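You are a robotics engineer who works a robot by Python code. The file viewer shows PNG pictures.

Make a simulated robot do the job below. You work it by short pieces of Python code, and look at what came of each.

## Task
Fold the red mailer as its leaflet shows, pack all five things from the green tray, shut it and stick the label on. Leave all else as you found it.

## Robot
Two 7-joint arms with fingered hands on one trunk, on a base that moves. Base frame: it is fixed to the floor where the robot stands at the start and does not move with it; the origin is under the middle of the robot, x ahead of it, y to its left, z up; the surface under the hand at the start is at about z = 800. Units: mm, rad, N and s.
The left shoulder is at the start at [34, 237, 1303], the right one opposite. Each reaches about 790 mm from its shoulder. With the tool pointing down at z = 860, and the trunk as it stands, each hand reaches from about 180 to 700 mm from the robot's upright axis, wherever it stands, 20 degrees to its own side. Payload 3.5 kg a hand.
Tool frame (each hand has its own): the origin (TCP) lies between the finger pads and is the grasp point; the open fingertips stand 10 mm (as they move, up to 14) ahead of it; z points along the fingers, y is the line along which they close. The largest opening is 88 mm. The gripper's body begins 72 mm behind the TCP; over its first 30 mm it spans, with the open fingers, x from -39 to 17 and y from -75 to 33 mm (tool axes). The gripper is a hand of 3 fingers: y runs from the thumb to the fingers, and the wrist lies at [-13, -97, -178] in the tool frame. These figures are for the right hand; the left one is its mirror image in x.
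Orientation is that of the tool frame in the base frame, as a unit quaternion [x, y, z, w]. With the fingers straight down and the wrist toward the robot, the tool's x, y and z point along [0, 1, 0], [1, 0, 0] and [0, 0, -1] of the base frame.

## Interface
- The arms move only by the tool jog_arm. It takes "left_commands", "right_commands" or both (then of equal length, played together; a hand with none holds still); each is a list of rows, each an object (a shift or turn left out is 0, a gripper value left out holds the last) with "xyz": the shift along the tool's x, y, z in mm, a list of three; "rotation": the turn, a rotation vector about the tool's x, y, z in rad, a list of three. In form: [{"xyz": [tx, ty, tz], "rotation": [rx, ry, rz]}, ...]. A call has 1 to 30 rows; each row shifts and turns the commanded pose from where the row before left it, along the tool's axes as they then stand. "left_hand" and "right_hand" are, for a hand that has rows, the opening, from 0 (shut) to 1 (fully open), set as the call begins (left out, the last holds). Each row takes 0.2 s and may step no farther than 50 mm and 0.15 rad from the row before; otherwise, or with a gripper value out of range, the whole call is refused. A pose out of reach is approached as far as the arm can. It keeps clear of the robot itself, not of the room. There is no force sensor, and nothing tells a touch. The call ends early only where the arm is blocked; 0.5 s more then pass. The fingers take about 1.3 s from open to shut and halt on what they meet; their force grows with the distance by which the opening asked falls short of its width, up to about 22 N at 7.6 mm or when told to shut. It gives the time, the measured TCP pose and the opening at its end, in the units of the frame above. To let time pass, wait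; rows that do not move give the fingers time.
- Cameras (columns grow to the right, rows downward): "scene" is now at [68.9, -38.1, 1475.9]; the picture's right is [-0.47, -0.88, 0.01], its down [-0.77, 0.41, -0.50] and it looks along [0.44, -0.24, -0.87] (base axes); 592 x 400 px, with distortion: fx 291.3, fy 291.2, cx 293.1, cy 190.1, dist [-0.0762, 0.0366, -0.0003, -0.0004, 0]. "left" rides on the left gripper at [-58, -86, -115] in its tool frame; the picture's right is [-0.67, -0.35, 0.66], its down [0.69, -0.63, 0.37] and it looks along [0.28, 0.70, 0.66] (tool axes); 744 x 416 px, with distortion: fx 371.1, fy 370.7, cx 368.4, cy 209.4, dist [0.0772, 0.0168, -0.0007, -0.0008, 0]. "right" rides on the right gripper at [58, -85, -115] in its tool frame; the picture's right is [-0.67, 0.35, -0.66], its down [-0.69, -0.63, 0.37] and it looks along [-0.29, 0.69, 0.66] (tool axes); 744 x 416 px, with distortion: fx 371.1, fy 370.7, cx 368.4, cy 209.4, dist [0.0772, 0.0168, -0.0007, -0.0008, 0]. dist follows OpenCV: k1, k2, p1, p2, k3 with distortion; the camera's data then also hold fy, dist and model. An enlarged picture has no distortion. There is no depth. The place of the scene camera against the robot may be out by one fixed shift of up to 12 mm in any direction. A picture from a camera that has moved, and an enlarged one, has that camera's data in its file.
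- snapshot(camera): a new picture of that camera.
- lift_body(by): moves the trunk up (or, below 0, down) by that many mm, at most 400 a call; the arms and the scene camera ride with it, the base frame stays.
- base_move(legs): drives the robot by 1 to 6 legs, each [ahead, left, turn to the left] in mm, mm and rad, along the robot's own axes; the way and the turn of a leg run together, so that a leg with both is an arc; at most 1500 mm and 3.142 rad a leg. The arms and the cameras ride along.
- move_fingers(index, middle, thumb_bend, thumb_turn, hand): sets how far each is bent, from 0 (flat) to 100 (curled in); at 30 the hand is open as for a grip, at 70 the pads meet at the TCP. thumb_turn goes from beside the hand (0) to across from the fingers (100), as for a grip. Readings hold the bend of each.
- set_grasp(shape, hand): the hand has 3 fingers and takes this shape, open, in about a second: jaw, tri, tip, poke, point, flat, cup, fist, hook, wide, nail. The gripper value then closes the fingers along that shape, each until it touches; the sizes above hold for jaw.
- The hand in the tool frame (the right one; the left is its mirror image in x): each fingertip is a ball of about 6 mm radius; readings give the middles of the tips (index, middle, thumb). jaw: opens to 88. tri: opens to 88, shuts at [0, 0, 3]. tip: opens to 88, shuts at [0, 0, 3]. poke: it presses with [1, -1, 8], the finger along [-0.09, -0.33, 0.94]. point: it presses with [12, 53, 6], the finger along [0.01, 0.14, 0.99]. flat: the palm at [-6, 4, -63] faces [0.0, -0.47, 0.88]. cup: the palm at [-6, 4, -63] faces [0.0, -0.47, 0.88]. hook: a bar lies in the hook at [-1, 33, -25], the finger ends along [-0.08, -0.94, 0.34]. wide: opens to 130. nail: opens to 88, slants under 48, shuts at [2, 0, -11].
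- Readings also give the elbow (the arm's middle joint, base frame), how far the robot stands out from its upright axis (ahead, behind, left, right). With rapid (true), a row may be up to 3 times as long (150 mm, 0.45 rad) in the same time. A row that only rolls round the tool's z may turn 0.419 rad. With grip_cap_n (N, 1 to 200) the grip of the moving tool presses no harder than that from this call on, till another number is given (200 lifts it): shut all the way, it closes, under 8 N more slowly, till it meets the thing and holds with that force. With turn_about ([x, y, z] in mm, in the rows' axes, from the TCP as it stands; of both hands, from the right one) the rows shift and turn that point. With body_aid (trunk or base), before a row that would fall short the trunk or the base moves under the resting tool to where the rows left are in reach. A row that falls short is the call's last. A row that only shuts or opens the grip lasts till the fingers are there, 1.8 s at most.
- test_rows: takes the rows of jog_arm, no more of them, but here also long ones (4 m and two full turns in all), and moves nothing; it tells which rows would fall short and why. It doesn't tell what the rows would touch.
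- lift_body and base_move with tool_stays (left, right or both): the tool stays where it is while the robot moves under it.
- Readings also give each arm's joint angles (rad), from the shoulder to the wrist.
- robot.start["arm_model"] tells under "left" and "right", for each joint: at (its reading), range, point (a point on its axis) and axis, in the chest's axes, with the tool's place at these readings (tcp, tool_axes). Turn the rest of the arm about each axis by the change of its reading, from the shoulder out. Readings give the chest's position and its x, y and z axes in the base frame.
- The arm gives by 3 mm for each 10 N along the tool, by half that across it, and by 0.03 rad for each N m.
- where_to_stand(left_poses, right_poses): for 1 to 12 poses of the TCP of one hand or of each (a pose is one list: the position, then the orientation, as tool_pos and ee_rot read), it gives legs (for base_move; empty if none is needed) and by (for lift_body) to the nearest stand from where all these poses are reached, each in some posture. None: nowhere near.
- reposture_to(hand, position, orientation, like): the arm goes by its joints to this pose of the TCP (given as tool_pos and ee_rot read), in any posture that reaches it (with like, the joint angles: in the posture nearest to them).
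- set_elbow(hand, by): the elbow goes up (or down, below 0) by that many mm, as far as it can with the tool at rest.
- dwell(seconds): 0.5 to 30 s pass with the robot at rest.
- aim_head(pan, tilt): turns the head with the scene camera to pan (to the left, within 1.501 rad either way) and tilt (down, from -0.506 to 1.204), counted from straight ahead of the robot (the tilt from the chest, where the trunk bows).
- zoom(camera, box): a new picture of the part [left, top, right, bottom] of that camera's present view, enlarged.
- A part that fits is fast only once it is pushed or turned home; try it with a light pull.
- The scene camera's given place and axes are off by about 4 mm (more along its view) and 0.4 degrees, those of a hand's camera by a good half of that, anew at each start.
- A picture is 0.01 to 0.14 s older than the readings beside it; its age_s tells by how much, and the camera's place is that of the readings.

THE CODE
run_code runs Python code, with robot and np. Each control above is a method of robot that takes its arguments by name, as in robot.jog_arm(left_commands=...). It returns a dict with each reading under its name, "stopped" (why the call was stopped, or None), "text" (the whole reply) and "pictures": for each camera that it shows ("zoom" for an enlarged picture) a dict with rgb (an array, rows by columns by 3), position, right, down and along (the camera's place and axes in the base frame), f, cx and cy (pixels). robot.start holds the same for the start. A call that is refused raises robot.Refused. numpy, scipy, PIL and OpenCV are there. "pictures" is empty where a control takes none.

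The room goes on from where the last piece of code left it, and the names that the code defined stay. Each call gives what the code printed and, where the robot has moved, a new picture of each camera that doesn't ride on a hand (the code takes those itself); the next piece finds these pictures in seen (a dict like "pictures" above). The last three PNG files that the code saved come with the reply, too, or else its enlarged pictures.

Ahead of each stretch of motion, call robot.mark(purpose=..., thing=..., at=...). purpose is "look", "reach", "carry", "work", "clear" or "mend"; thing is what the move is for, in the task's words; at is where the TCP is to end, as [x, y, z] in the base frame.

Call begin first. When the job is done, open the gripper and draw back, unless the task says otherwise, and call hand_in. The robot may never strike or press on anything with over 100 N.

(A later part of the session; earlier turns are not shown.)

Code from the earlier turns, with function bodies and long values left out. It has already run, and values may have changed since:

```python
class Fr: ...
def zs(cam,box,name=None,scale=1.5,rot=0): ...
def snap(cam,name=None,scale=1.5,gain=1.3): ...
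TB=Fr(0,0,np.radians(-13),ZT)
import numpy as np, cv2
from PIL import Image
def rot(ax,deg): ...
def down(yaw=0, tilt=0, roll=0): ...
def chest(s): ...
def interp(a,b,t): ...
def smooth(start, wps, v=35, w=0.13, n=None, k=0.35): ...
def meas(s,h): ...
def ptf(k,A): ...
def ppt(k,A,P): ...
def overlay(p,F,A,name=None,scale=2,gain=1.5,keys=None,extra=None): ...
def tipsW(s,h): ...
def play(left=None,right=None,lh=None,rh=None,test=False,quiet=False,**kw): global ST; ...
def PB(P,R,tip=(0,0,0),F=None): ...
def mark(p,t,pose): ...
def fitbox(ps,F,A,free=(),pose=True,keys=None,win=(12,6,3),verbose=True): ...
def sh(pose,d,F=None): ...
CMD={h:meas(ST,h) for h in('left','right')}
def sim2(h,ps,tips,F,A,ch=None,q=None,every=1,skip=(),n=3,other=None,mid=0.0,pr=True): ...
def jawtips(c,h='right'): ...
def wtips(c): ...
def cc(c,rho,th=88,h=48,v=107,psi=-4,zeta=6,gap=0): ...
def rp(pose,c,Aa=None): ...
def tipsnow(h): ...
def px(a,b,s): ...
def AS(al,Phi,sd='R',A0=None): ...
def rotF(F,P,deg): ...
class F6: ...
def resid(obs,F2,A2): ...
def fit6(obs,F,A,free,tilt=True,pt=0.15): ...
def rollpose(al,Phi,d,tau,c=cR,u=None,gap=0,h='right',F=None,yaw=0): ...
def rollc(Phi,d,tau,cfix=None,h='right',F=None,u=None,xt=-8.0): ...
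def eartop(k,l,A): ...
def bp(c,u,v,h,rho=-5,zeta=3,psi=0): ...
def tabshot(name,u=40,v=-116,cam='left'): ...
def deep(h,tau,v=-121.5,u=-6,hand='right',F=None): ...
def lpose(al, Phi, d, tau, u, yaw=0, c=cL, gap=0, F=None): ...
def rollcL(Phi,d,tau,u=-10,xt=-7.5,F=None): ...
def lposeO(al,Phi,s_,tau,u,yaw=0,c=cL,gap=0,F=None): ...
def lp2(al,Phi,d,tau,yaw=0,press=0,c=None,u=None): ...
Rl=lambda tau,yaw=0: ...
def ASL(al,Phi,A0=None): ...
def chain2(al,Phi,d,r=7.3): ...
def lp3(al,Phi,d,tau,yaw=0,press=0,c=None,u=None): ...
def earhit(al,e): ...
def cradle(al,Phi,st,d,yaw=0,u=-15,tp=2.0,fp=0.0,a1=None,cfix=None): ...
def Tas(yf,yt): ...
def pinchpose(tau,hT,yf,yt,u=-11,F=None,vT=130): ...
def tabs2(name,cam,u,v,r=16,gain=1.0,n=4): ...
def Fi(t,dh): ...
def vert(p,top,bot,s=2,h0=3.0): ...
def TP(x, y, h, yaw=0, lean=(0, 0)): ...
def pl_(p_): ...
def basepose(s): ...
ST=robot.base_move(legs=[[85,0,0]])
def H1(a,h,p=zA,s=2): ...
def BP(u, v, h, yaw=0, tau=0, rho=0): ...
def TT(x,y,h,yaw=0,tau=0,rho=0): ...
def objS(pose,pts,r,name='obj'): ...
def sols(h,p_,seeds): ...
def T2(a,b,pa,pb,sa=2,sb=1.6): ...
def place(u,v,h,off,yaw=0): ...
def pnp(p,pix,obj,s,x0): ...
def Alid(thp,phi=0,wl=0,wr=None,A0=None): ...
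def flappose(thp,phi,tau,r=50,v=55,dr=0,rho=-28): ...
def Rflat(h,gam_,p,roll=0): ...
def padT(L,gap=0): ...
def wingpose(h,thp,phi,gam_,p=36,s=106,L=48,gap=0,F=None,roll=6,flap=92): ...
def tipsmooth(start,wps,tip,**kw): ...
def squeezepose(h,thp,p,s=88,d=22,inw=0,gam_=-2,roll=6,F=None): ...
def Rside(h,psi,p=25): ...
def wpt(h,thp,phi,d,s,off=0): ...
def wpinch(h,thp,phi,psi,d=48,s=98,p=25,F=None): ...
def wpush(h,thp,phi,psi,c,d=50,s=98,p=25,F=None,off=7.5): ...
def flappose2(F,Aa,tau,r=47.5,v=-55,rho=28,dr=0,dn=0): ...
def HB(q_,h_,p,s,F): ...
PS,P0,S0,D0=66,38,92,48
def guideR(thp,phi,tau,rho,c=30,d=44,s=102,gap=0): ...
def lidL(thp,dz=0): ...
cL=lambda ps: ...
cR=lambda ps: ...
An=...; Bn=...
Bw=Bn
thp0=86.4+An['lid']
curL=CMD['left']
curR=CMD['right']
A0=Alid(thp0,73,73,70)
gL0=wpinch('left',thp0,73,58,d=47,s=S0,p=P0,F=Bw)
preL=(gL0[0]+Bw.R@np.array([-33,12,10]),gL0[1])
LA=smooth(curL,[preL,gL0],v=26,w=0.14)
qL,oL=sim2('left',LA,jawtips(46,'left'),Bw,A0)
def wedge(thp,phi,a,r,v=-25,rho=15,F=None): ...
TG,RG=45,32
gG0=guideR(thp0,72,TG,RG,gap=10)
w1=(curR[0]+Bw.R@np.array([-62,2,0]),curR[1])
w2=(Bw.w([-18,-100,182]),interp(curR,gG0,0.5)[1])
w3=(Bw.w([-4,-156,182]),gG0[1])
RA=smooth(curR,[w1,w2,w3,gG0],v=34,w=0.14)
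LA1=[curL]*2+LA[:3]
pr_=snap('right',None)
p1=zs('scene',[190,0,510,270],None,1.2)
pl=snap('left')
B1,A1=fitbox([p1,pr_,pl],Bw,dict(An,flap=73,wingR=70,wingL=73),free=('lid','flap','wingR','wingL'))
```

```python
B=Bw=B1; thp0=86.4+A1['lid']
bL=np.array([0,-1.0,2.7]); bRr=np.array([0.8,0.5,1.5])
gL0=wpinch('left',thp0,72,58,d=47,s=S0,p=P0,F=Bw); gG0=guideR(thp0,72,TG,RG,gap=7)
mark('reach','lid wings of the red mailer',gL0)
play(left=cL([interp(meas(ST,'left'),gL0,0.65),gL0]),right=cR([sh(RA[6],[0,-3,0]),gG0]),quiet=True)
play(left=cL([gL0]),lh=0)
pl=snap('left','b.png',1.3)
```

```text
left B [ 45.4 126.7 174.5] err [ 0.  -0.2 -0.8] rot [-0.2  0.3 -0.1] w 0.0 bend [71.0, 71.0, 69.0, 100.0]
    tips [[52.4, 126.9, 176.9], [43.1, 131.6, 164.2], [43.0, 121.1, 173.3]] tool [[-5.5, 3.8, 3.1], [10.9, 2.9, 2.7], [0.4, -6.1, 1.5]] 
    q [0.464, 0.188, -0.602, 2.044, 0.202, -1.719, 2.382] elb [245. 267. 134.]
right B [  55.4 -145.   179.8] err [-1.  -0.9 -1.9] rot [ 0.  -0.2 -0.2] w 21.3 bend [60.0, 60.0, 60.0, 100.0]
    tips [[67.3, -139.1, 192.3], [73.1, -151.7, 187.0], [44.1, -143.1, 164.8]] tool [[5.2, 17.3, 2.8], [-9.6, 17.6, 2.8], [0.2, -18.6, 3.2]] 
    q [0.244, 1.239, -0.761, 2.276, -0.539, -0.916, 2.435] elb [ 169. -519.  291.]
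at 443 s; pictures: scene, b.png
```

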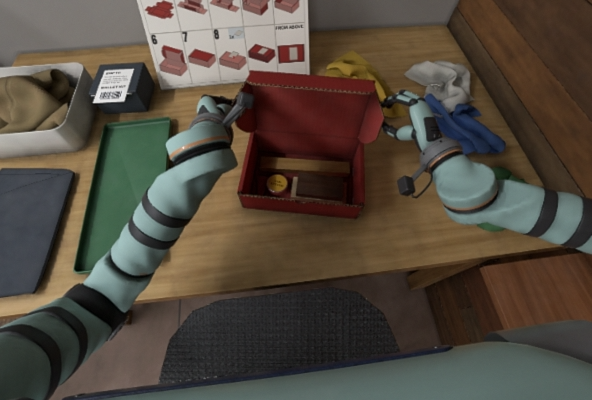

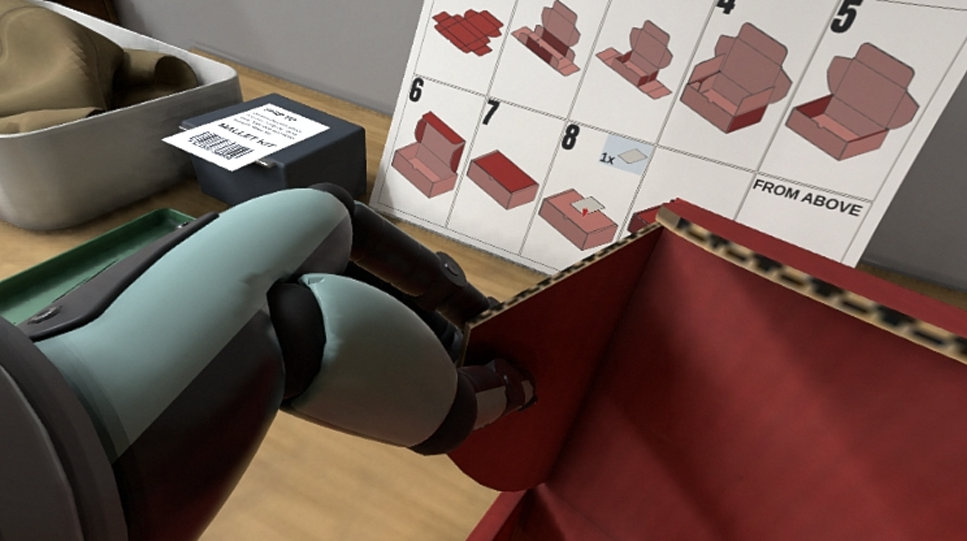

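```python
def look(A_,free,F=None,save=True,box=[190,0,510,270],keys=None):
    global pr_,p1,pl
    pr_=snap('right',None); p1=zs('scene',box,None,1.2); pl=snap('left')
    F2,A2=fitbox([p1,pr_,pl],F or Bw,A_,free=free,keys=keys)
    if save: overlay(p1,F2,A2,'a.png',scale=1.3); overlay(pr_,F2,A2,'b.png',scale=1.3); overlay(pl,F2,A2,'c.png',scale=1.3)
    return F2,A2
B1,A1=look(A1,('lid','flap','wingR','wingL'))
print(Bw.l(B1.o))
```

```text
fit n 388 med 0.5 TB [500.5 -81.8] ang -12.55 {'lid': np.float64(-3.1), 'flap': np.float64(74.7), 'wingR': np.float64(73.5), 'wingL': np.float64(70.2)}
[-2.596 -5.131  0.   ]
at 443 s; pictures: a.png, b.png, c.png
```

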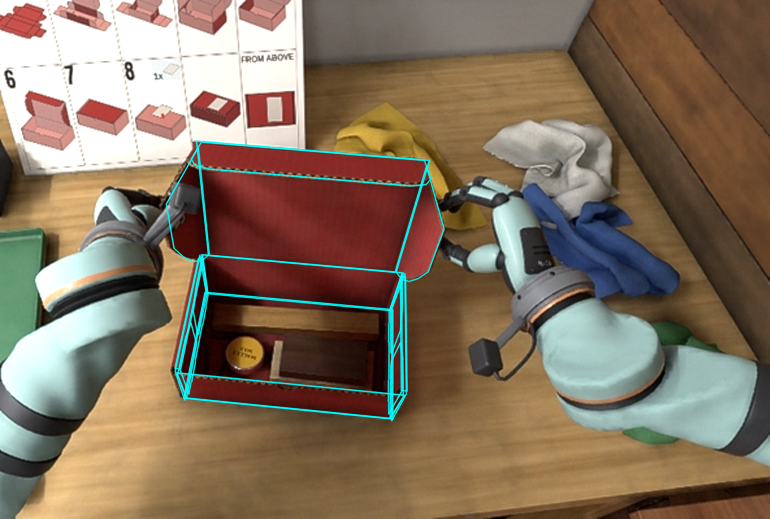

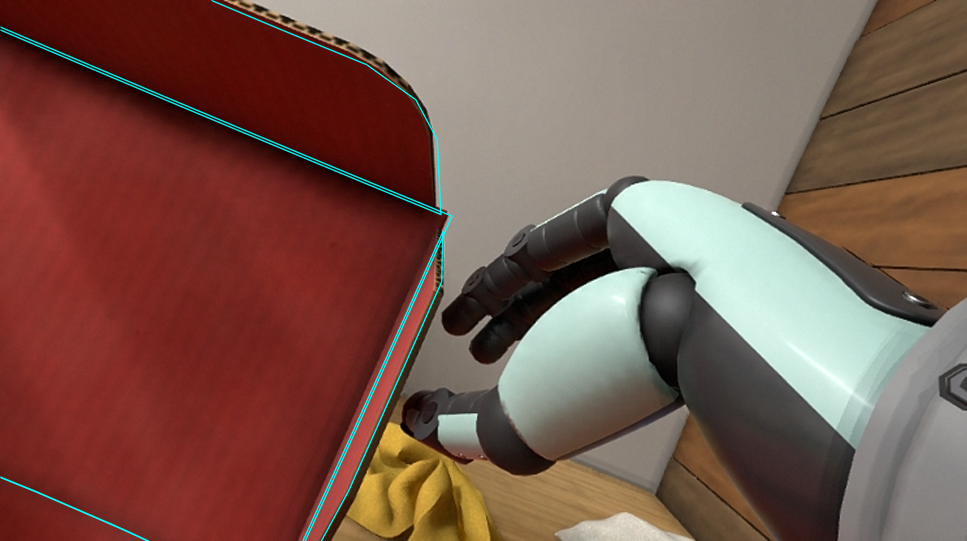

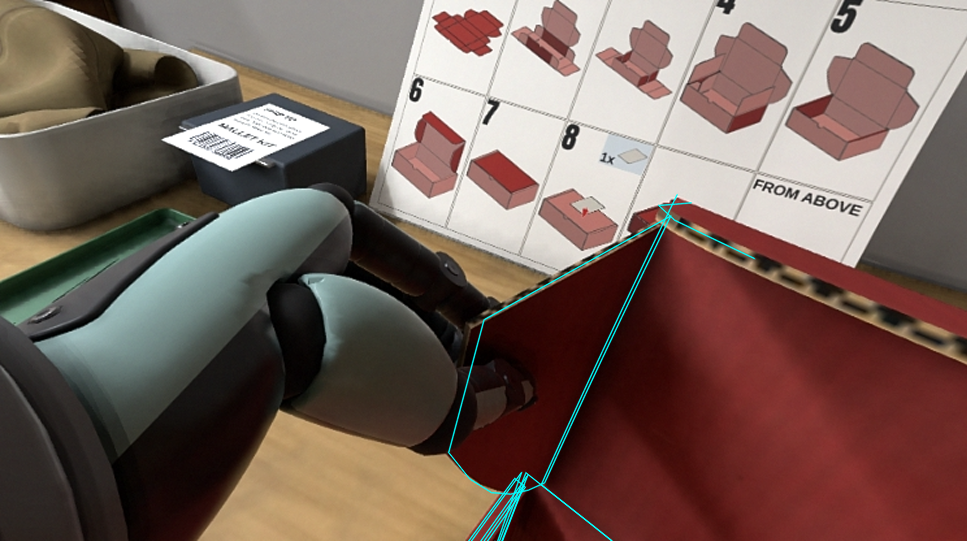

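```python
B=Bw=B1; thp0=86.4+A1['lid']
mL=meas(ST,'left'); tl=np.array(tipsW(ST,'left')) if False else None
T=Bw.l(tipsnow('left')); T+=Bw.l(mL[0])-Bw.l(CMD['left'][0])*0-Bw.l(mL[0])
pc=Bw.l(mL[0]+mL[1]@np.array([1.5,-1.3,2.2])); print(pc)
R_,t_=ptf('lid',Alid(thp0)); ql=(pc-t_)@R_; S0=ql[0]-149.9; D0=np.hypot(ql[1]-112.1,ql[2]); f0=np.degrees(np.arctan2(ql[2],ql[1]-112.1)); print(S0,D0,f0)
tipL=np.array([1.5,-1.3,2.2])
def lidL(thp,phi=89,dz=0,psi=PS):
    D=thp-thp0; r_=0.7*D if D<18 else 12.6+0.2*(D-18)
    R=rot([0,1,0],-r_)@Rside('left',psi,P0)
    return PB(wpt('left',thp,phi,D0,S0)+[0,0,dz],R,tipL,Bw)
print(Bw.l(lidL(thp0,f0,psi=58)[0]),Bw.l(mL[0]))
Ls=[lidL(thp0,f,psi=ps) for f,ps in ((f0+7,61),(f0+15,64),(89,66))]
Rs=[guideR(thp0,f,TG,RG,gap=1.5) for f in (76,83,89)]
mark('work','lid wings of the red mailer (hold them square)',Ls[-1])
play(left=cL(Ls),right=cR(Rs))
B1,A1=look(dict(A1,wingL=89,wingR=88),('lid','flap','wingR','wingL'))
print(Bw.l(B1.o))
```

```text
[ 47.96  130.36  171.968]
93.37262676720755 48.04339881917111 67.66154368652646
[ 47.923 131.866 174.509] [ 47.979 131.899 174.5  ]
left B [ 43.2 114.2 177.5] err [-0.9  0.8 -0.1] rot [ 0.2  0.  -0.1] w 0.0 bend [70.0, 71.0, 69.0, 100.0]
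    tips [[50.1, 115.3, 179.9], [40.8, 117.7, 168.0], [43.1, 108.3, 177.7]] tool [[-5.5, 3.8, 3.1], [9.7, 2.1, 3.0], [-1.6, -5.5, 1.7]] 
    q [0.463, 0.052, -0.653, 1.995, 0.054, -1.864, 2.508] elb [243. 228. 128.]
right B [  50.  -126.4  180.9] err [ 0.1  0.  -1.5] rot [ 0.  -0.2 -0.1] w 22.1 bend [60.0, 60.0, 60.0, 100.0]
    tips [[61.9, -120.5, 193.4], [67.6, -133.1, 188.1], [38.7, -124.5, 165.9]] tool [[5.2, 17.3, 2.8], [-9.6, 17.6, 2.8], [0.2, -18.6, 3.2]] 
    q [0.251, 1.204, -0.777, 2.304, -0.51, -0.96, 2.386] elb [ 168. -513.  281.]
fit n 412 med 0.78 TB [497. -87.] ang -13.37 {'lid': np.float64(-3.8), 'flap': np.float64(71.1), 'wingR': np.float64(109.5), 'wingL': np.float64(83.4)}
[-2.291 -5.777  0.   ]
at 444 s; pictures: scene, a.png, b.png, c.png
```

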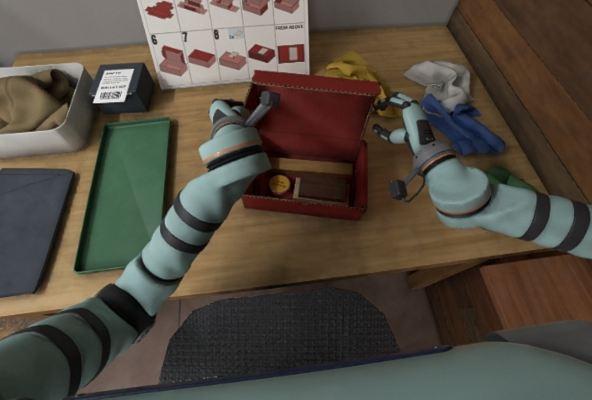

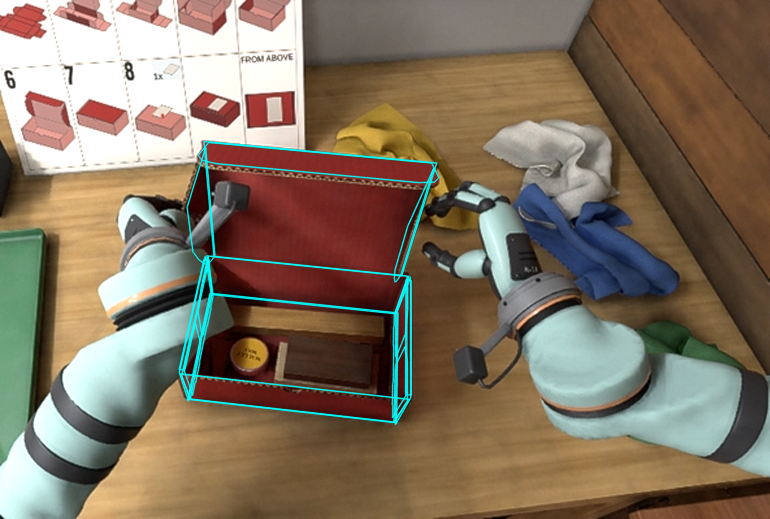

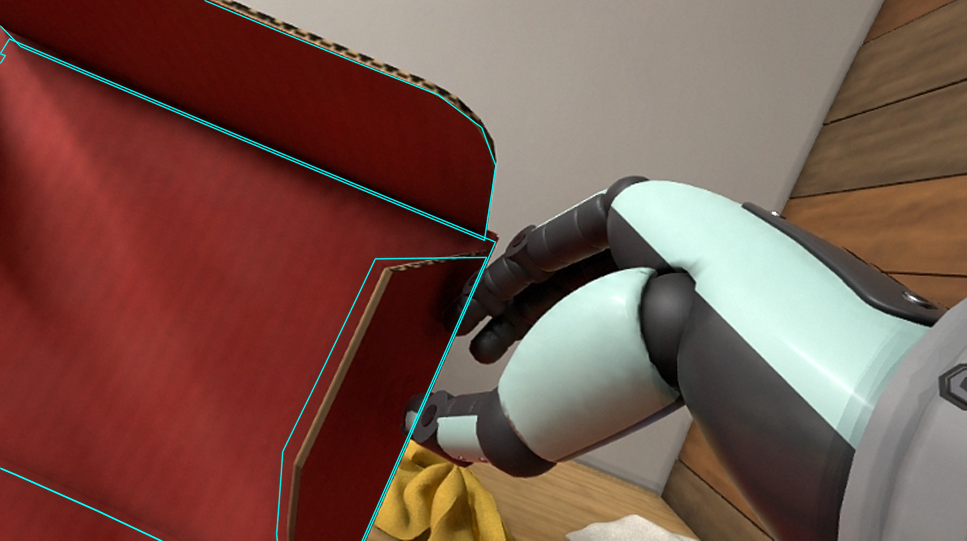

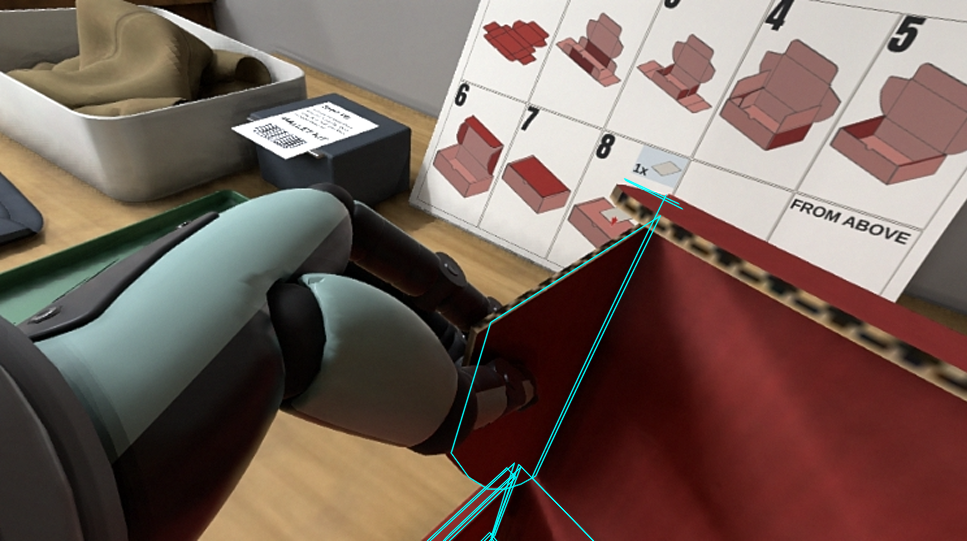

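```python
o_=B1.w([0,4.5,0]); Bw=Fr(o_[0],o_[1],B1.a,B1.o[2]); B=Bw; thp0=83.0
mL=meas(ST,'left'); pc=B1.l(mL[0]+mL[1]@tipL); R_,t_=ptf('lid',Alid(thp0)); ql=(pc-t_)@R_; S0=ql[0]-149.9; D0=np.hypot(ql[1]-112.1,ql[2]); print(S0,D0,np.degrees(np.arctan2(ql[2],ql[1]-112.1)))
seq=[(85.5,70,-0.5),(90,74,-1.5),(95,75,-2),(100,75,-2),(105,75,-2)]
Ls=[lidL(t,88,dz,psi=ps) for t,ps,dz in seq]; Rs=[guideR(t,89,TG,RG,gap=1.5) for t,_,_ in seq]
print([Bw.l(p[0]).round(1).tolist() for p in [mL]+Ls]); print([Bw.l(p[0]).round(1).tolist() for p in [meas(ST,'right')]+Rs])
Lf=[lidL(t,88,-2,psi=75) for t in (112,119,125)]
qL,oL=sim2('left',Ls+Lf,jawtips(13,'left'),Bw,[Alid(t,73,88,92) for t in [s[0] for s in seq]+[112,119,125]],skip=('indexT','middleT','thumbT','thumb2','index2','middle2'))
play(left=cL(Ls+Lf),right=cR(Rs),test=True)
```

```text
95.59214230581046 49.75999417523275 81.86625365161858
[[43.8, 116.1, 177.5], [38.8, 115.3, 175.3], [30.9, 115.3, 170.7], [22.6, 115.3, 165.4], [14.7, 115.3, 160.0], [7.5, 115.3, 153.9]]
[[54.0, -124.4, 180.9], [45.1, -126.9, 179.6], [37.0, -126.9, 176.5], [28.3, -126.9, 172.3], [19.9, -126.9, 167.3], [12.1, -126.9, 161.7]]
0 [ 0.44  0.03 -0.69  1.97 -0.03 -1.87  2.57] e0/0 elb [234. 222. 126.] wr [383.  22. 269.] [('wingL:thumb1', 14), ('wingL:index1', 24), ('wingL:palm', 28)] 
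1 [ 0.41  0.02 -0.73  1.96 -0.14 -1.86  2.67] e0/0 elb [223. 220. 122.] wr [371.  12. 255.] [('wingL:thumb1', 14), ('wingL:index1', 23), ('wingL:palm', 27)] 
2 [ 0.38  0.06 -0.79  1.97 -0.22 -1.83  2.74] e0/0 elb [214. 230. 118.] wr [358.  12. 239.] [('wingL:thumb1', 14), ('wingL:index1', 23), ('wingL:palm', 26)] 
3 [ 0.35  0.1  -0.83  1.97 -0.3  -1.78  2.81] e0/0 elb [207. 242. 116.] wr [346.  15. 223.] [('wingL:thumb1', 13), ('wingL:index1', 23), ('wingL:palm', 26)] 
4 [ 0.33  0.12 -0.86  1.98 -0.34 -1.76  2.85] e0/0 elb [201. 250. 114.] wr [338.  17. 212.] [('wingL:thumb1', 12), ('wingL:index1', 23), ('wingL:palm', 25)] 
5 [ 0.3   0.15 -0.9   1.98 -0.39 -1.74  2.9 ] e0/0 elb [192. 258. 112.] wr [327.  20. 198.] [('wingL:thumb1', 11), ('wingL:index1', 23), ('wingL:palm', 24)] 
6 [ 0.28  0.17 -0.93  1.96 -0.44 -1.71  2.95] e0/0 elb [185. 266. 110.] wr [319.  22. 182.] [('wingL:thumb1', 10), ('flap:thumb1', 18), ('wingL:index1', 23)] 
7 [ 0.24  0.17 -0.94  1.95 -0.51 -1.66  2.97] e0/0 elb [172. 267. 107.] wr [312.  23. 169.] [('wingL:thumb1', 9), ('flap:thumb1', 13), ('flap:palm', 22)] 
every row is in reach
left fingertips at the last pose, as now bent (base frame): [[509.0, -83.0, 928.0], [505.0, -80.0, 914.0], [501.0, -89.0, 924.0]]
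right fingertips at the last pose, as now bent (base frame): [[435.0, -312.0, 973.0], [434.0, -326.0, 967.0], [413.0, -306.0, 946.0]]
at 444 s; pictures: scene
```

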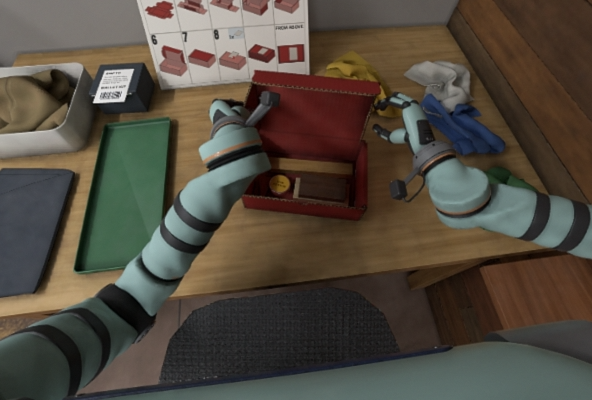

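```python
mark('work','lid of the red mailer (lower it, wings inside)',Ls[-1])
play(left=cL(Ls),right=cR(Rs))
B1,A1=look(Alid(104,73,88,93),('lid','flap','wingR','wingL'))
print(Bw.l(B1.o), 86.4+A1['lid'])
```

```text
left B [  6.1 113.5 158.6] err [-1.3 -0.7  2. ] rot [-0.2 -0.2 -0. ] w 0.0 bend [71.0, 71.0, 69.0, 100.0]
    tips [[12.2, 115.3, 161.9], [5.2, 116.9, 146.8], [6.1, 106.2, 157.0]] tool [[-5.1, 3.4, 3.6], [11.6, 2.3, 3.4], [0.3, -7.2, 2.1]] 
    q [0.33, 0.122, -0.859, 2.004, -0.33, -1.775, 2.84] elb [197. 247. 112.]
right B [  12.7 -126.9  161.1] err [-0.2 -0.4 -2.1] rot [ 0.2  0.1 -0.2] w 22.7 bend [59.0, 60.0, 60.0, 100.0]
    tips [[25.1, -120.9, 173.3], [30.4, -133.6, 168.2], [1.4, -124.9, 146.1]] tool [[5.1, 17.4, 3.3], [-9.6, 17.6, 2.8], [0.2, -18.6, 3.2]] 
    q [0.136, 1.175, -0.812, 2.367, -0.62, -1.04, 2.414] elb [ 144. -509.  269.]
fit n 396 med 0.48 TB [487.2 -87.5] ang -11.32 {'lid': np.float64(14.1), 'flap': np.float64(73.5), 'wingR': np.float64(96.9), 'wingL': np.float64(83.0)}
[-9.38  -7.269  0.   ] 100.45020099609928
at 446 s; pictures: scene, a.png, b.png, c.png
```

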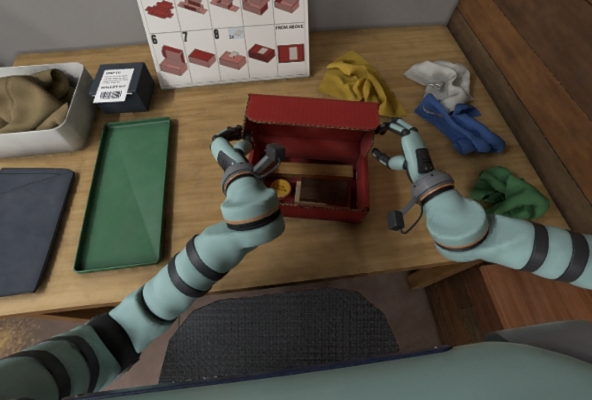

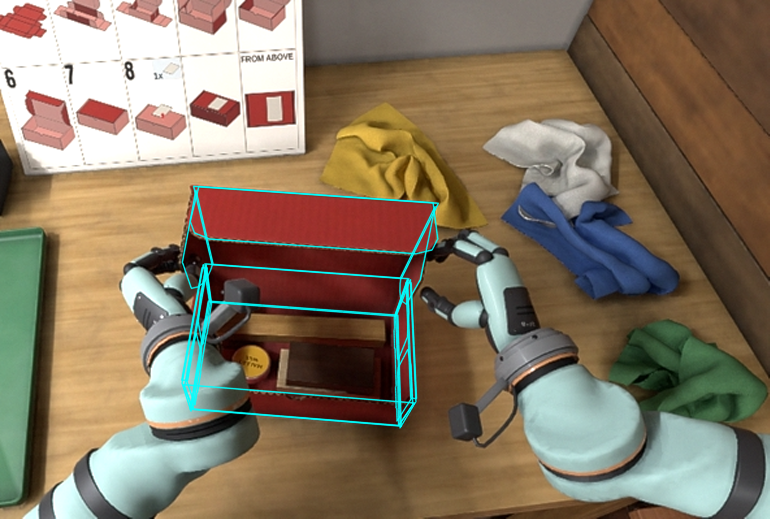

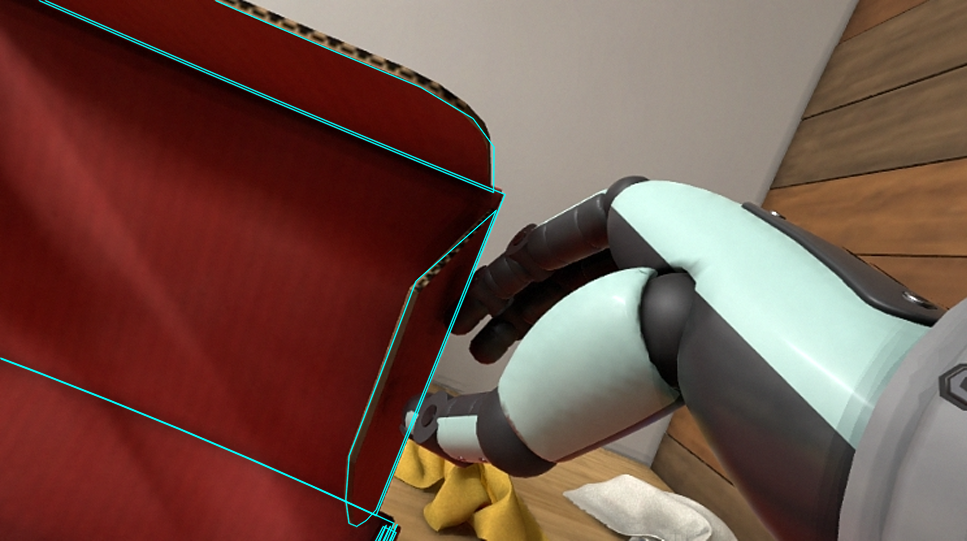

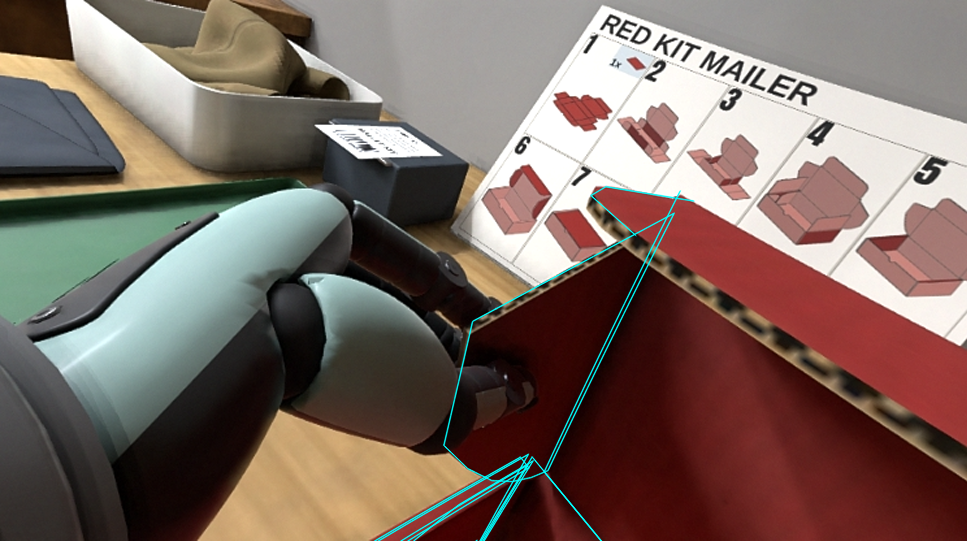

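```python
z1=zs('left',[330,300,490,416],None); z2=zs('right',[230,330,370,416],None); z3=zs('scene',[225,130,285,185],None); z4=zs('scene',[335,135,395,190],None)
def g_(p,g=2.2): return np.clip(np.asarray(p['rgb']).astype(float)*g,0,255).astype(np.uint8)
Image.fromarray(g_(z1)).save('a.png'); Image.fromarray(g_(z2)).save('b.png'); Image.fromarray(np.hstack([g_(z3,1.8),g_(z4,1.8)])).save('c.png')
```

```text
at 446 s; pictures: a.png, b.png, c.png
```

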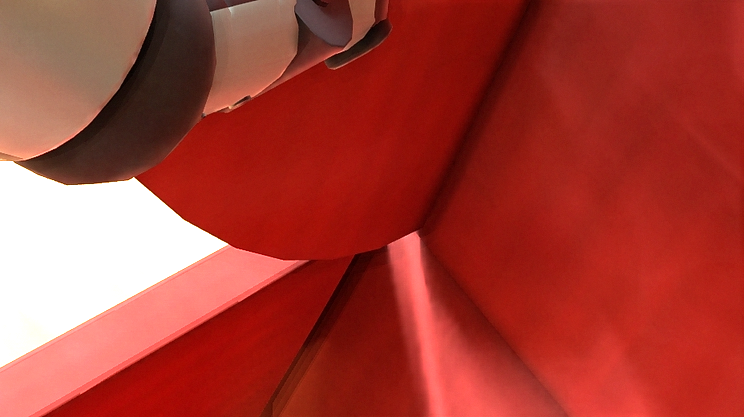

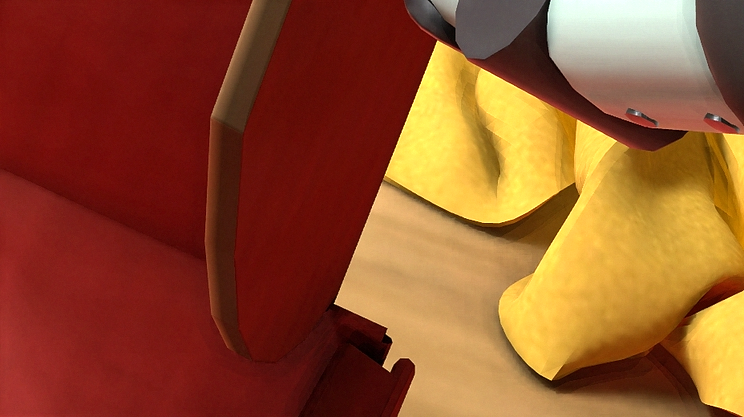

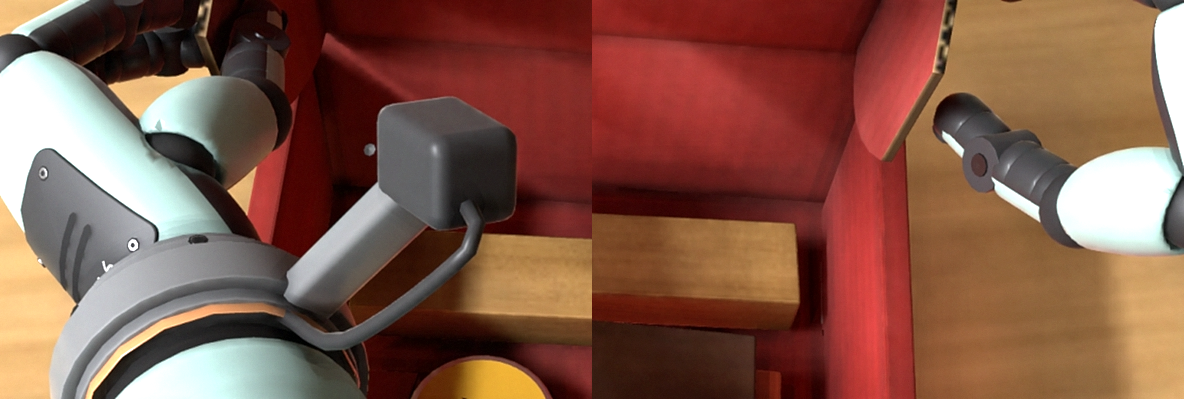

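```python
B=Bw=B1; thc=86.4+A1['lid']
mL=meas(ST,'left'); pc=Bw.l(mL[0]+mL[1]@tipL); R_,t_=ptf('lid',Alid(thc)); ql=(pc-t_)@R_; S0=ql[0]-149.9; D0=np.hypot(ql[1]-112.1,ql[2]); fc=np.degrees(np.arctan2(ql[2],ql[1]-112.1)); print(S0,D0,fc)
R0L=Bw.R.T@mL[1]
def lidL2(thp,phi,dz):
    R=rot([0,1,0],-0.22*(thp-thc))@R0L
    return PB(wpt('left',thp,phi,D0,S0)+[0,0,dz],R,tipL,Bw)
seq=[(104,85.5,-3),(109,87.5,-3.5),(115,88.5,-3.5),(121,88.5,-3),(126,88.5,-2.5)]
Ls=[lidL2(*s_) for s_ in seq]
print([Bw.l(p[0]).round(1).tolist() for p in [mL]+Ls])
mR=meas(ST,'right')
Rs=[guideR(t,90,TG,RG,gap=1.5) for t,_,_ in seq[:3]]
gW,cW,tW=wedge(125,73,36,38,v=-30,rho=15)
preW=(gW[0]-gW[1][:,2]*42,gW[1])
w1=(Bw.w([-8,-150,175]),interp(Rs[-1],preW,0.15)[1])
w2=(Bw.w([-8,-135,232]),interp(Rs[-1],preW,0.5)[1])
RU=smooth(Rs[-1],[w1,w2,preW],v=36,w=0.14)
print(len(RU),[Bw.l(p[0]).round(0).tolist() for p in [mR]+Rs+RU])
As=[Alid(s_[0],73,88,88) for s_ in seq]+[Alid(126,73,88,88)]*20
qL,oL=sim2('left',Ls,jawtips(13,'left'),Bw,As,skip=('indexT','middleT','thumbT','thumb2','index2','middle2'))
qR,oR=sim2('right',Rs+RU+[gW],jawtips(72),Bw,As,other=oL)
play(left=cL(Ls),right=cR(Rs+RU),test=True)
```

```text
91.77842816810761 45.05540903834845 81.61459775330496
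[[19.8, 120.2, 158.6], [14.5, 117.1, 151.6], [7.8, 115.5, 145.0], [0.5, 114.7, 137.0], [-5.8, 114.7, 128.8], [-10.3, 114.7, 121.6]]
10 [[18.0, -120.0, 161.0], [13.0, -126.0, 163.0], [6.0, -126.0, 157.0], [-2.0, -126.0, 148.0], [-5.0, -137.0, 160.0], [-8.0, -147.0, 179.0], [-8.0, -144.0, 197.0], [-8.0, -139.0, 215.0], [-7.0, -129.0, 226.0], [-5.0, -112.0, 230.0], [-3.0, -92.0, 229.0], [-1.0, -72.0, 228.0], [2.0, -51.0, 226.0], [3.0, -42.0, 226.0]]
0 [ 0.32  0.12 -0.89  1.97 -0.37 -1.76  2.88] e0/0 elb [195. 251. 112.] wr [329.  14. 206.] [('wingL:thumb1', 7), ('wingL:palm', 21), ('wingL:index1', 25)] 
1 [ 0.3   0.14 -0.92  1.97 -0.41 -1.74  2.92] e0/0 elb [190. 255. 111.] wr [321.  14. 196.] [('wingL:thumb1', 6), ('wingL:palm', 19), ('wingL:index1', 24)] 
2 [ 0.28  0.15 -0.95  1.96 -0.45 -1.73  2.97] e0/0 elb [183. 261. 110.] wr [313.  15. 184.] [('wingL:thumb1', 5), ('wingL:palm', 18), ('wingL:index1', 23)] 
3 [ 0.24  0.15 -0.95  1.94 -0.54 -1.66  2.97] e0/0 elb [169. 261. 106.] wr [306.  17. 171.] [('wingL:thumb1', 4), ('wingL:palm', 18), ('flap:thumb1', 19)] 
4 [ 0.19  0.14 -0.94  1.92 -0.62 -1.6   2.97] e0/0 elb [155. 259. 104.] wr [301.  18. 160.] [('wingL:thumb1', 4), ('flap:thumb1', 14), ('wingL:palm', 18)] 
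0 [ 0.12  1.23 -0.8   2.35 -0.69 -0.97  2.48] e0/0 elb [ 138. -513.  282.] wr [ 288. -283.  196.] [('wingR:indexT', -2), ('wingR:index2', 2), ('wingR:thumbT', 5)] ('cam', 'wrist', 135)
1 [ 0.09  1.22 -0.81  2.35 -0.72 -0.98  2.49] e0/0 elb [ 133. -512.  278.] wr [ 281. -282.  190.] [('wingR:indexT', -2), ('wingR:index2', 2), ('lid:indexT', 6)] ('cam', 'wrist', 134)
2 [ 0.07  1.2  -0.83  2.35 -0.77 -0.99  2.5 ] e0/0 elb [ 127. -510.  273.] wr [ 273. -280.  182.] [('wingR:indexT', -2), ('wingR:index2', 2), ('lid:indexT', 5)] ('cam', 'wrist', 133)
3 [ 0.07  1.29 -0.79  2.42 -0.6  -0.99  2.46] e0/0 elb [ 128. -521.  299.] wr [ 271. -289.  208.] [('lid:indexT', 10), ('wingR:indexT', 10), ('wingR:thumbT', 13)] ('cam', 'wrist', 145)
4 [-0.29  0.49 -0.01  2.48  0.56 -0.81  0.79] e4/0 elb [  17. -377.  147.] wr [ 275. -298.  247.] [('wingR:thumbT', 25), ('lid:indexT', 28), ('wingR:indexT', 28)] ('cam', 'cam', 159)
5 [-0.16  0.63 -0.    2.48  0.69 -1.04  1.02] e20/2 elb [  62. -416.  162.] wr [ 299. -303.  277.] [('wingR:thumbT', 29), ('flap:thumbT', 29), ('flap:thumb2', 31)] ('cam', 'cam', 160)
6 [ 0.01  0.75 -0.    2.48  0.91 -1.33  1.25] e29/2 elb [ 116. -444.  181.] wr [ 324. -300.  318.] [('flap:thumbT', 26), ('flap:thumb2', 33), ('lid:thumbT', 35)] ('cam', 'cam', 165)
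7 [ 0.2   0.69 -0.    2.48  1.15 -1.75  1.44] e26/2 elb [ 171. -427.  176.] wr [ 343. -283.  355.] [('flap:thumbT', 27), ('lid:thumbT', 34), ('flap:thumb2', 36)] ('thumbT', 'cam', 166)
8 [ 0.35  0.6  -0.04  2.48  1.34 -2.15  1.68] e14/1 elb [ 216. -397.  169.] wr [ 353. -257.  379.] [('flap:thumbT', 27), ('lid:thumbT', 34), ('flap:thumb2', 37)] ('thumbT', 'cam', 152)
9 [ 0.51  0.82 -0.25  2.47  1.48 -2.15  2.  ] e0/0 elb [ 251. -439.  226.] wr [ 361. -232.  394.] [('flap:thumbT', 30), ('lid:thumbT', 35), ('lid:middleT', 38)] ('thumbT', 'cam', 136)
10 [ 0.69  0.89 -0.42  2.38  1.62 -2.15  2.15] e0/0 elb [ 289. -441.  266.] wr [ 388. -210.  405.] [('flap:thumbT', 32), ('lid:middleT', 36), ('lid:thumbT', 36)] ('thumbT', 'cam', 121)
11 [ 0.86  0.91 -0.56  2.27  1.75 -2.14  2.24] e0/0 elb [ 319. -432.  296.] wr [ 416. -188.  413.] [('lid:middleT', 33), ('flap:thumbT', 34), ('flap:middleT', 35)] ('thumbT', 'cam', 107)
12 [ 0.92  0.89 -0.61  2.21  1.81 -2.15  2.27] e0/0 elb [ 331. -424.  304.] wr [ 429. -178.  416.] [('lid:middleT', 32), ('lid:indexT', 34), ('flap:thumbT', 35)] ('thumbT', 'cam', 102)
13 [ 0.83  0.82 -0.65  2.23  1.66 -2.13  2.26] e0/0 elb [ 321. -414.  272.] wr [ 419. -165.  377.] [('lid:middleT', -1), ('lid:indexT', 2), ('flap:thumbT', 2)] ('thumbT', 'cam', 86)
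right hand would fall short: row 5, 6, 7, 8, 9, 10, 11, 12, 13 (row 5: joint 4 at its end (1 is at the shoulder); short by 4.0 mm and 0.017 rad; another posture of the arm reaches the last pose; with body_aid the robot looks for a place from which the rows are in reach)
left fingertips at the last pose, as now bent (base frame): [[497.0, -87.0, 926.0], [494.0, -84.0, 911.0], [489.0, -93.0, 920.0]]
right fingertips at the last pose, as now bent (base frame): [[458.0, -237.0, 1018.0], [451.0, -249.0, 1014.0], [424.0, -227.0, 1028.0]]
at 446 s; pictures: scene
```

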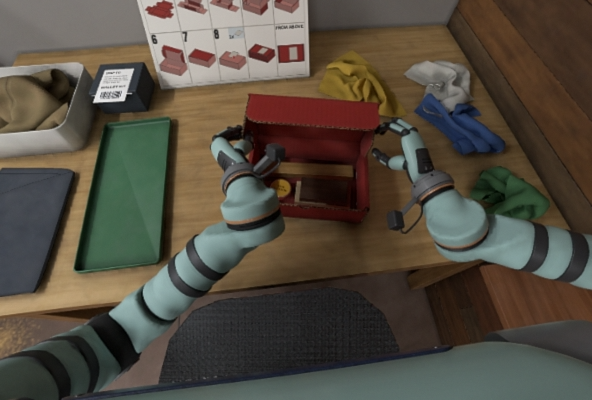

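```python
def wseq(v,rho): return [wedge(*a_,v=v,rho=rho) for a_ in ((125,73,36,38),(128,100,38,36),(133,120,38,35),(142,120,38,34),(150,120,38,33),(157,120,38,32),(163,120,38,31))]
for v,rho in ((0,0),(0,8),(-15,0)):
    Wq=wseq(v,rho); gW=Wq[0][0]
    preW=(gW[0]-gW[1][:,2]*42,gW[1])
    w1=(Bw.w([25,-152,165]),interp(Rs[-1],preW,0.15)[1])
    w2=(Bw.w([48,-118,222]),interp(Rs[-1],preW,0.55)[1])
    RU=smooth(Rs[-1],[w1,w2,preW],v=40,w=0.145)
    allR=Rs+RU+[w[0] for w in Wq]+[PB([-31,v,83],down(0)@rot([1,0,0],-0)@rot([0,1,0],rho),[0,32,5],Bw)]
    print(v,rho,len(allR))
    if v==0 and rho==0: qR,oR=sim2('right',allR,jawtips(60),Bw,As+As,other=oL,n=2)
    play(right=cR(allR),test=True)
```

```text
0 0 21
0 [ 0.12  1.23 -0.8   2.35 -0.69 -0.97  2.48] e0/0 elb [ 138. -513.  282.] wr [ 288. -283.  196.] [('wingR:indexT', -2), ('wingR:index2', 1)] ('cam', 'wrist', 135)
1 [ 0.09  1.22 -0.81  2.35 -0.72 -0.98  2.49] e0/0 elb [ 133. -512.  278.] wr [ 281. -282.  190.] [('wingR:indexT', -2), ('wingR:index2', 1)] ('cam', 'wrist', 134)
2 [ 0.07  1.2  -0.83  2.35 -0.77 -0.99  2.5 ] e0/0 elb [ 127. -510.  273.] wr [ 273. -280.  182.] [('wingR:indexT', -2), ('wingR:index2', 2)] ('cam', 'wrist', 133)
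3 [ 0.11  1.28 -0.79  2.38 -0.57 -0.97  2.44] e0/0 elb [ 137. -519.  297.] wr [ 285. -291.  205.] [('lid:indexT', 12), ('wingR:indexT', 12)] ('cam', 'wrist', 147)
4 [ 0.22  1.39 -0.77  2.43 -0.22 -0.98  2.31] e0/0 elb [ 157. -528.  332.] wr [ 305. -298.  244.] [('wingR:thumbT', 25), ('wingR:thumb2', 28)] ('cam', 'cam', 151)
5 [ 0.4   1.43 -0.8   2.47  0.17 -1.07  2.17] e0/0 elb [ 183. -527.  355.] wr [ 324. -287.  284.] [('wingR:thumbT', 21), ('lid:thumbT', 21)] ('cam', 'cam', 145)
6 [ 0.6   1.44 -0.82  2.47  0.55 -1.19  2.06] e0/0 elb [ 210. -521.  370.] wr [ 345. -272.  322.] [('lid:thumbT', 14), ('wingR:thumbT', 14)] ('cam', 'cam', 143)
7 [ 0.79  1.39 -0.85  2.44  0.9  -1.35  2.  ] e0/0 elb [ 241. -510.  378.] wr [ 367. -253.  356.] [('lid:thumbT', 15), ('wingR:thumbT', 15)] ('cam', 'cam', 144)
8 [ 0.95  1.29 -0.89  2.39  1.18 -1.57  2.02] e0/0 elb [ 278. -491.  379.] wr [ 387. -225.  381.] [('flap:thumbT', 17), ('lid:thumbT', 17)] ('cam', 'cam', 140)
9 [ 1.11  1.16 -0.95  2.32  1.42 -1.78  2.11] e0/0 elb [ 318. -462.  381.] wr [ 404. -188.  399.] [('lid:thumbT', 16), ('flap:thumbT', 16)] ('cam', 'cam', 132)
10 [ 1.24  1.03 -1.03  2.23  1.64 -1.93  2.22] e0/0 elb [ 354. -427.  389.] wr [ 422. -149.  413.] [('flap:thumbT', 20), ('lid:thumbT', 20)] ('thumbT', 'cam', 120)
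11 [ 1.37  0.91 -1.1   2.11  1.83 -2.02  2.3 ] e0/0 elb [ 381. -391.  401.] wr [ 441. -110.  423.] [('flap:thumbT', 28), ('lid:thumbT', 28)] ('thumbT', 'cam', 96)
12 [ 1.42  0.86 -1.13  2.05  1.91 -2.05  2.32] e0/0 elb [ 391. -374.  407.] wr [450. -93. 426.] [('lid:middleT', 30), ('lid:indexT', 30)] ('thumbT', 'cam', 86)
13 [ 1.33  0.83 -1.17  2.08  1.79 -2.02  2.35] e0/0 elb [ 389. -374.  379.] wr [437. -90. 386.] [('lid:middleT', -3), ('lid:indexT', -3)] ('thumb2', 'cam', 74)
14 [ 1.32  0.81 -1.28  2.22  1.55 -2.11  2.57] e0/0 elb [ 391. -368.  372.] wr [389. -81. 358.] [('flap:thumb2', -6), ('lid:indexT', -6)] ('cam', 'cam', 54)
15 [ 1.51  0.75 -1.62  2.31  1.35 -2.15  2.89] e0/0 elb [ 407. -339.  408.] wr [346. -72. 320.] [('flap:thumb2', -10), ('lid:index2', -6)] ('cam', 'cam', 14)
16 [ 1.53  0.72 -1.77  2.32  1.2  -2.15  2.97] e15/3 elb [ 410. -329.  407.] wr [333. -78. 291.] [('lid:middle1', -9), ('flap:middle1', -8)] ('cam', 'cam', -6)
17 [ 1.47  0.72 -1.83  2.3   1.01 -2.15  2.97] e30/7 elb [ 407. -335.  387.] wr [327. -89. 262.] [('flap:index1', -9), ('flap:middle1', -7)] ('cam', 'wrist', -20)
18 [ 1.38  0.71 -1.88  2.26  0.82 -2.15  2.97] e42/10 elb [ 400. -343.  363.] wr [ 321. -100.  230.] [('flap:index1', -9), ('flap:middle1', -5)] ('cam', 'wrist', -50)
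19 [ 1.29  0.71 -1.9   2.21  0.63 -2.15  2.97] e51/12 elb [ 390. -351.  335.] wr [ 315. -110.  198.] [('flap:middle1', -4), ('flap:index1', 0)] ('cam', 'wrist', -60)
20 [ 1.32  0.67 -1.65  2.26  1.27 -2.09  2.87] e0/0 elb [ 399. -335.  345.] wr [328. -68. 266.] [('flap:palm', -2), ('flap:thumb1', 5)] ('cam', 'cam', -26)
right hand would fall short: row 17, 18, 19, 20, 21 (row 17: the arm would meet the other arm; short by 12.0 mm and 0.087 rad; the last pose is in reach with the trunk moved by -50.0 mm; with body_aid the robot looks for a place from which the rows are in reach)
right fingertips at the last pose, as now bent (base frame): [[417.0, -172.0, 884.0], [410.0, -186.0, 884.0], [381.0, -162.0, 884.0]]
0 8 21
right hand would fall short: row 17, 18, 19, 20, 21 (row 17: the arm would meet the other arm; short by 11.0 mm and 0.07 rad; the last pose is in reach with the trunk moved by -50.0 mm; with body_aid the robot looks for a place from which the rows are in reach)
right fingertips at the last pose, as now bent (base frame): [[417.0, -172.0, 885.0], [410.0, -185.0, 883.0], [381.0, -162.0, 884.0]]
-15 0 21
right hand would fall short: row 17, 18, 19, 20, 21 (row 17: the arm would meet the other arm; short by 15.0 mm and 0.105 rad; the last pose is in reach with the trunk moved by -50.0 mm; with body_aid the robot looks for a place from which the rows are in reach)
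right fingertips at the last pose, as now bent (base frame): [[411.0, -186.0, 884.0], [404.0, -199.0, 884.0], [375.0, -175.0, 884.0]]
at 446 s; pictures: scene
```

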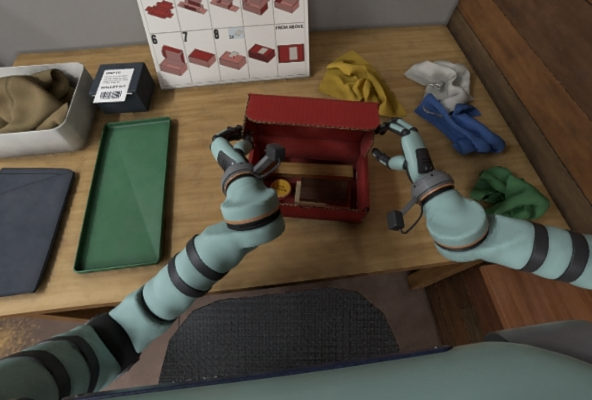

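```python
ch=chest(ST); print(ch)
chb=(ch[0]+TB.R@np.array([-70,0,0]),ch[1])
Wq=wseq(-25,15); gW=Wq[0][0]
preW=(gW[0]-gW[1][:,2]*42,gW[1])
w1=(Bw.w([5,-150,175]),interp(Rs[-1],preW,0.15)[1])
w2=(Bw.w([18,-125,228]),interp(Rs[-1],preW,0.55)[1])
RU=smooth(Rs[-1],[w1,w2,preW],v=40,w=0.145)
allR=Rs+RU+[w[0] for w in Wq]+[PB([-31,-25,83],down(0)@rot([0,1,0],15),[0,32,5],Bw)]
Aall=As[:len(Rs+RU)]+[Alid(a_,f_,88,88) for a_,f_ in ((125,73),(128,100),(133,120),(142,120),(150,120),(157,120),(163,120),(180,88))]
qR,oR=sim2('right',allR,jawtips(60),Bw,Aall,ch=chb,n=2,other=oL)
for tau,yaw in ((60,0),(60,-20),(65,15)):
    g=TT(743,363,73,yaw,tau,0); print(tau,yaw,end=' '); sim2('left',[g],jawtips(30,'left'),Bw,As[0],ch=chb,q=np.array([0.6,0.3,-0.6,1.0,-0.3,-1.0,1.8]),n=2)
```

```text
(h, P, R, ch, q0, iters=60, mid=0.0)
(array([  63.7,  -14.3, 1202.2]), array([[ 0.971,  0.226,  0.083],
       [-0.225,  0.974, -0.02 ],
       [-0.085,  0.001,  0.996]]))
0 [ 0.31  1.15 -0.81  2.16 -0.58 -0.86  2.42] e0/0 elb [ 113. -499.  270.] wr [ 288. -283.  196.] [('wingR:indexT', -2), ('wingR:index2', 1)] ('cam', 'wrist', 135)
1 [ 0.29  1.14 -0.82  2.17 -0.61 -0.87  2.43] e0/0 elb [ 108. -498.  266.] wr [ 281. -282.  190.] [('wingR:indexT', -2), ('wingR:index2', 1)] ('cam', 'wrist', 134)
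2 [ 0.26  1.13 -0.82  2.17 -0.65 -0.88  2.44] e0/0 elb [ 102. -497.  261.] wr [ 273. -280.  182.] [('wingR:indexT', -2), ('wingR:index2', 2)] ('cam', 'wrist', 133)
3 [ 0.3   1.23 -0.81  2.23 -0.44 -0.87  2.37] e0/0 elb [ 107. -509.  290.] wr [ 277. -291.  211.] [('lid:indexT', 11), ('wingR:indexT', 11)] ('cam', 'wrist', 148)
4 [ 0.43  1.35 -0.82  2.3  -0.08 -0.89  2.26] e0/0 elb [ 123. -519.  332.] wr [ 289. -297.  256.] [('wingR:thumbT', 23), ('wingR:thumb2', 26)] ('cam', 'cam', 156)
5 [ 0.61  1.41 -0.87  2.32  0.3  -0.95  2.14] e0/0 elb [ 145. -519.  362.] wr [ 305. -289.  298.] [('wingR:thumbT', 18), ('lid:thumbT', 22)] ('cam', 'cam', 155)
6 [ 0.8   1.43 -0.93  2.31  0.66 -1.02  2.03] e0/0 elb [ 166. -513.  386.] wr [ 326. -280.  336.] [('lid:thumbT', 12), ('wingR:thumbT', 15)] ('cam', 'cam', 159)
7 [ 0.97  1.39 -0.98  2.26  0.98 -1.13  1.95] e0/0 elb [ 191. -502.  399.] wr [ 347. -263.  367.] [('lid:thumbT', 12), ('flap:thumbT', 13)] ('cam', 'cam', 161)
8 [ 1.1   1.31 -1.02  2.2   1.23 -1.27  1.93] e0/0 elb [ 220. -485.  403.] wr [ 370. -240.  387.] [('flap:thumbT', 19), ('lid:thumbT', 19)] ('thumbT', 'cam', 152)
9 [ 1.21  1.2  -1.07  2.1   1.44 -1.4   1.95] e0/0 elb [ 251. -462.  406.] wr [ 393. -213.  401.] [('flap:thumbT', 24), ('lid:thumbT', 24)] ('thumbT', 'cam', 131)
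10 [ 1.31  1.1  -1.11  1.99  1.63 -1.51  1.97] e0/0 elb [ 278. -436.  410.] wr [ 418. -186.  412.] [('flap:thumbT', 29), ('lid:thumbT', 29)] ('thumbT', 'cam', 111)
11 [ 1.35  1.05 -1.14  1.93  1.71 -1.55  1.97] e0/0 elb [ 289. -423.  412.] wr [ 430. -173.  416.] [('lid:middleT', 28), ('flap:middleT', 29)] ('thumbT', 'cam', 103)
12 [ 1.29  1.   -1.17  1.95  1.59 -1.51  2.02] e0/0 elb [ 292. -417.  390.] wr [ 420. -160.  377.] [('lid:middleT', -7), ('lid:indexT', -4)] ('thumb2', 'cam', 88)
13 [ 1.22  1.01 -1.21  2.11  1.23 -1.54  2.21] e0/0 elb [ 285. -423.  374.] wr [ 375. -151.  348.] [('lid:middleT', -3), ('lid:indexT', -1)] ('cam', 'cam', 72)
14 [ 1.14  0.98 -1.28  2.22  0.89 -1.65  2.37] e0/0 elb [ 280. -423.  348.] wr [ 333. -143.  311.] [('lid:middleT', 1), ('lid:indexT', 3)] ('cam', 'cam', 34)
15 [ 1.06  0.93 -1.34  2.27  0.66 -1.76  2.47] e0/0 elb [ 273. -419.  321.] wr [ 302. -137.  277.] [('lid:middleT', 1), ('lid:indexT', 3)] ('cam', 'cam', 16)
16 [ 0.98  0.89 -1.41  2.27  0.46 -1.83  2.53] e0/0 elb [ 266. -414.  296.] wr [ 279. -132.  243.] [('lid:middleT', 1), ('lid:indexT', 3)] ('cam', 'wrist', 14)
17 [ 0.93  0.85 -1.47  2.24  0.28 -1.88  2.58] e0/0 elb [ 258. -409.  276.] wr [ 263. -129.  212.] [('lid:middleT', 1), ('lid:indexT', 3)] ('cam', 'wrist', -3)
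18 [ 0.89  0.81 -1.53  2.19  0.14 -1.91  2.62] e0/0 elb [ 252. -404.  261.] wr [ 252. -127.  184.] [('lid:middleT', 1), ('lid:indexT', 3)] ('cam', 'wrist', -9)
19 [ 1.03  0.92 -1.35  2.19  0.86 -1.59  2.4 ] e0/0 elb [ 270. -418.  311.] wr [ 314. -139.  256.] [('lid:middleT', -4), ('lid:indexT', 1)] ('cam', 'cam', 6)
60 0 0 [ 0.8   0.58 -0.71  0.62 -1.68 -0.57  2.97] e28/7 elb [261. 358. 226.] wr [516. 369.  96.] [('table:wrist', 26), ('table:cam', 32)] 
60 -20 0 [ 0.77  0.85 -0.95  0.87 -1.51 -0.52  2.97] e76/22 elb [236. 425. 257.] wr [491. 426. 124.] [('table:wrist', 26), ('table:cam', 32)] 
65 15 0 [ 0.88  0.45 -0.75  0.46 -1.45 -0.86  2.86] e27/5 elb [280. 317. 227.] wr [529. 324.  84.] [('table:wrist', 8), ('table:cam', 18)]
at 446 s; pictures: none, as the robot has not moved
```

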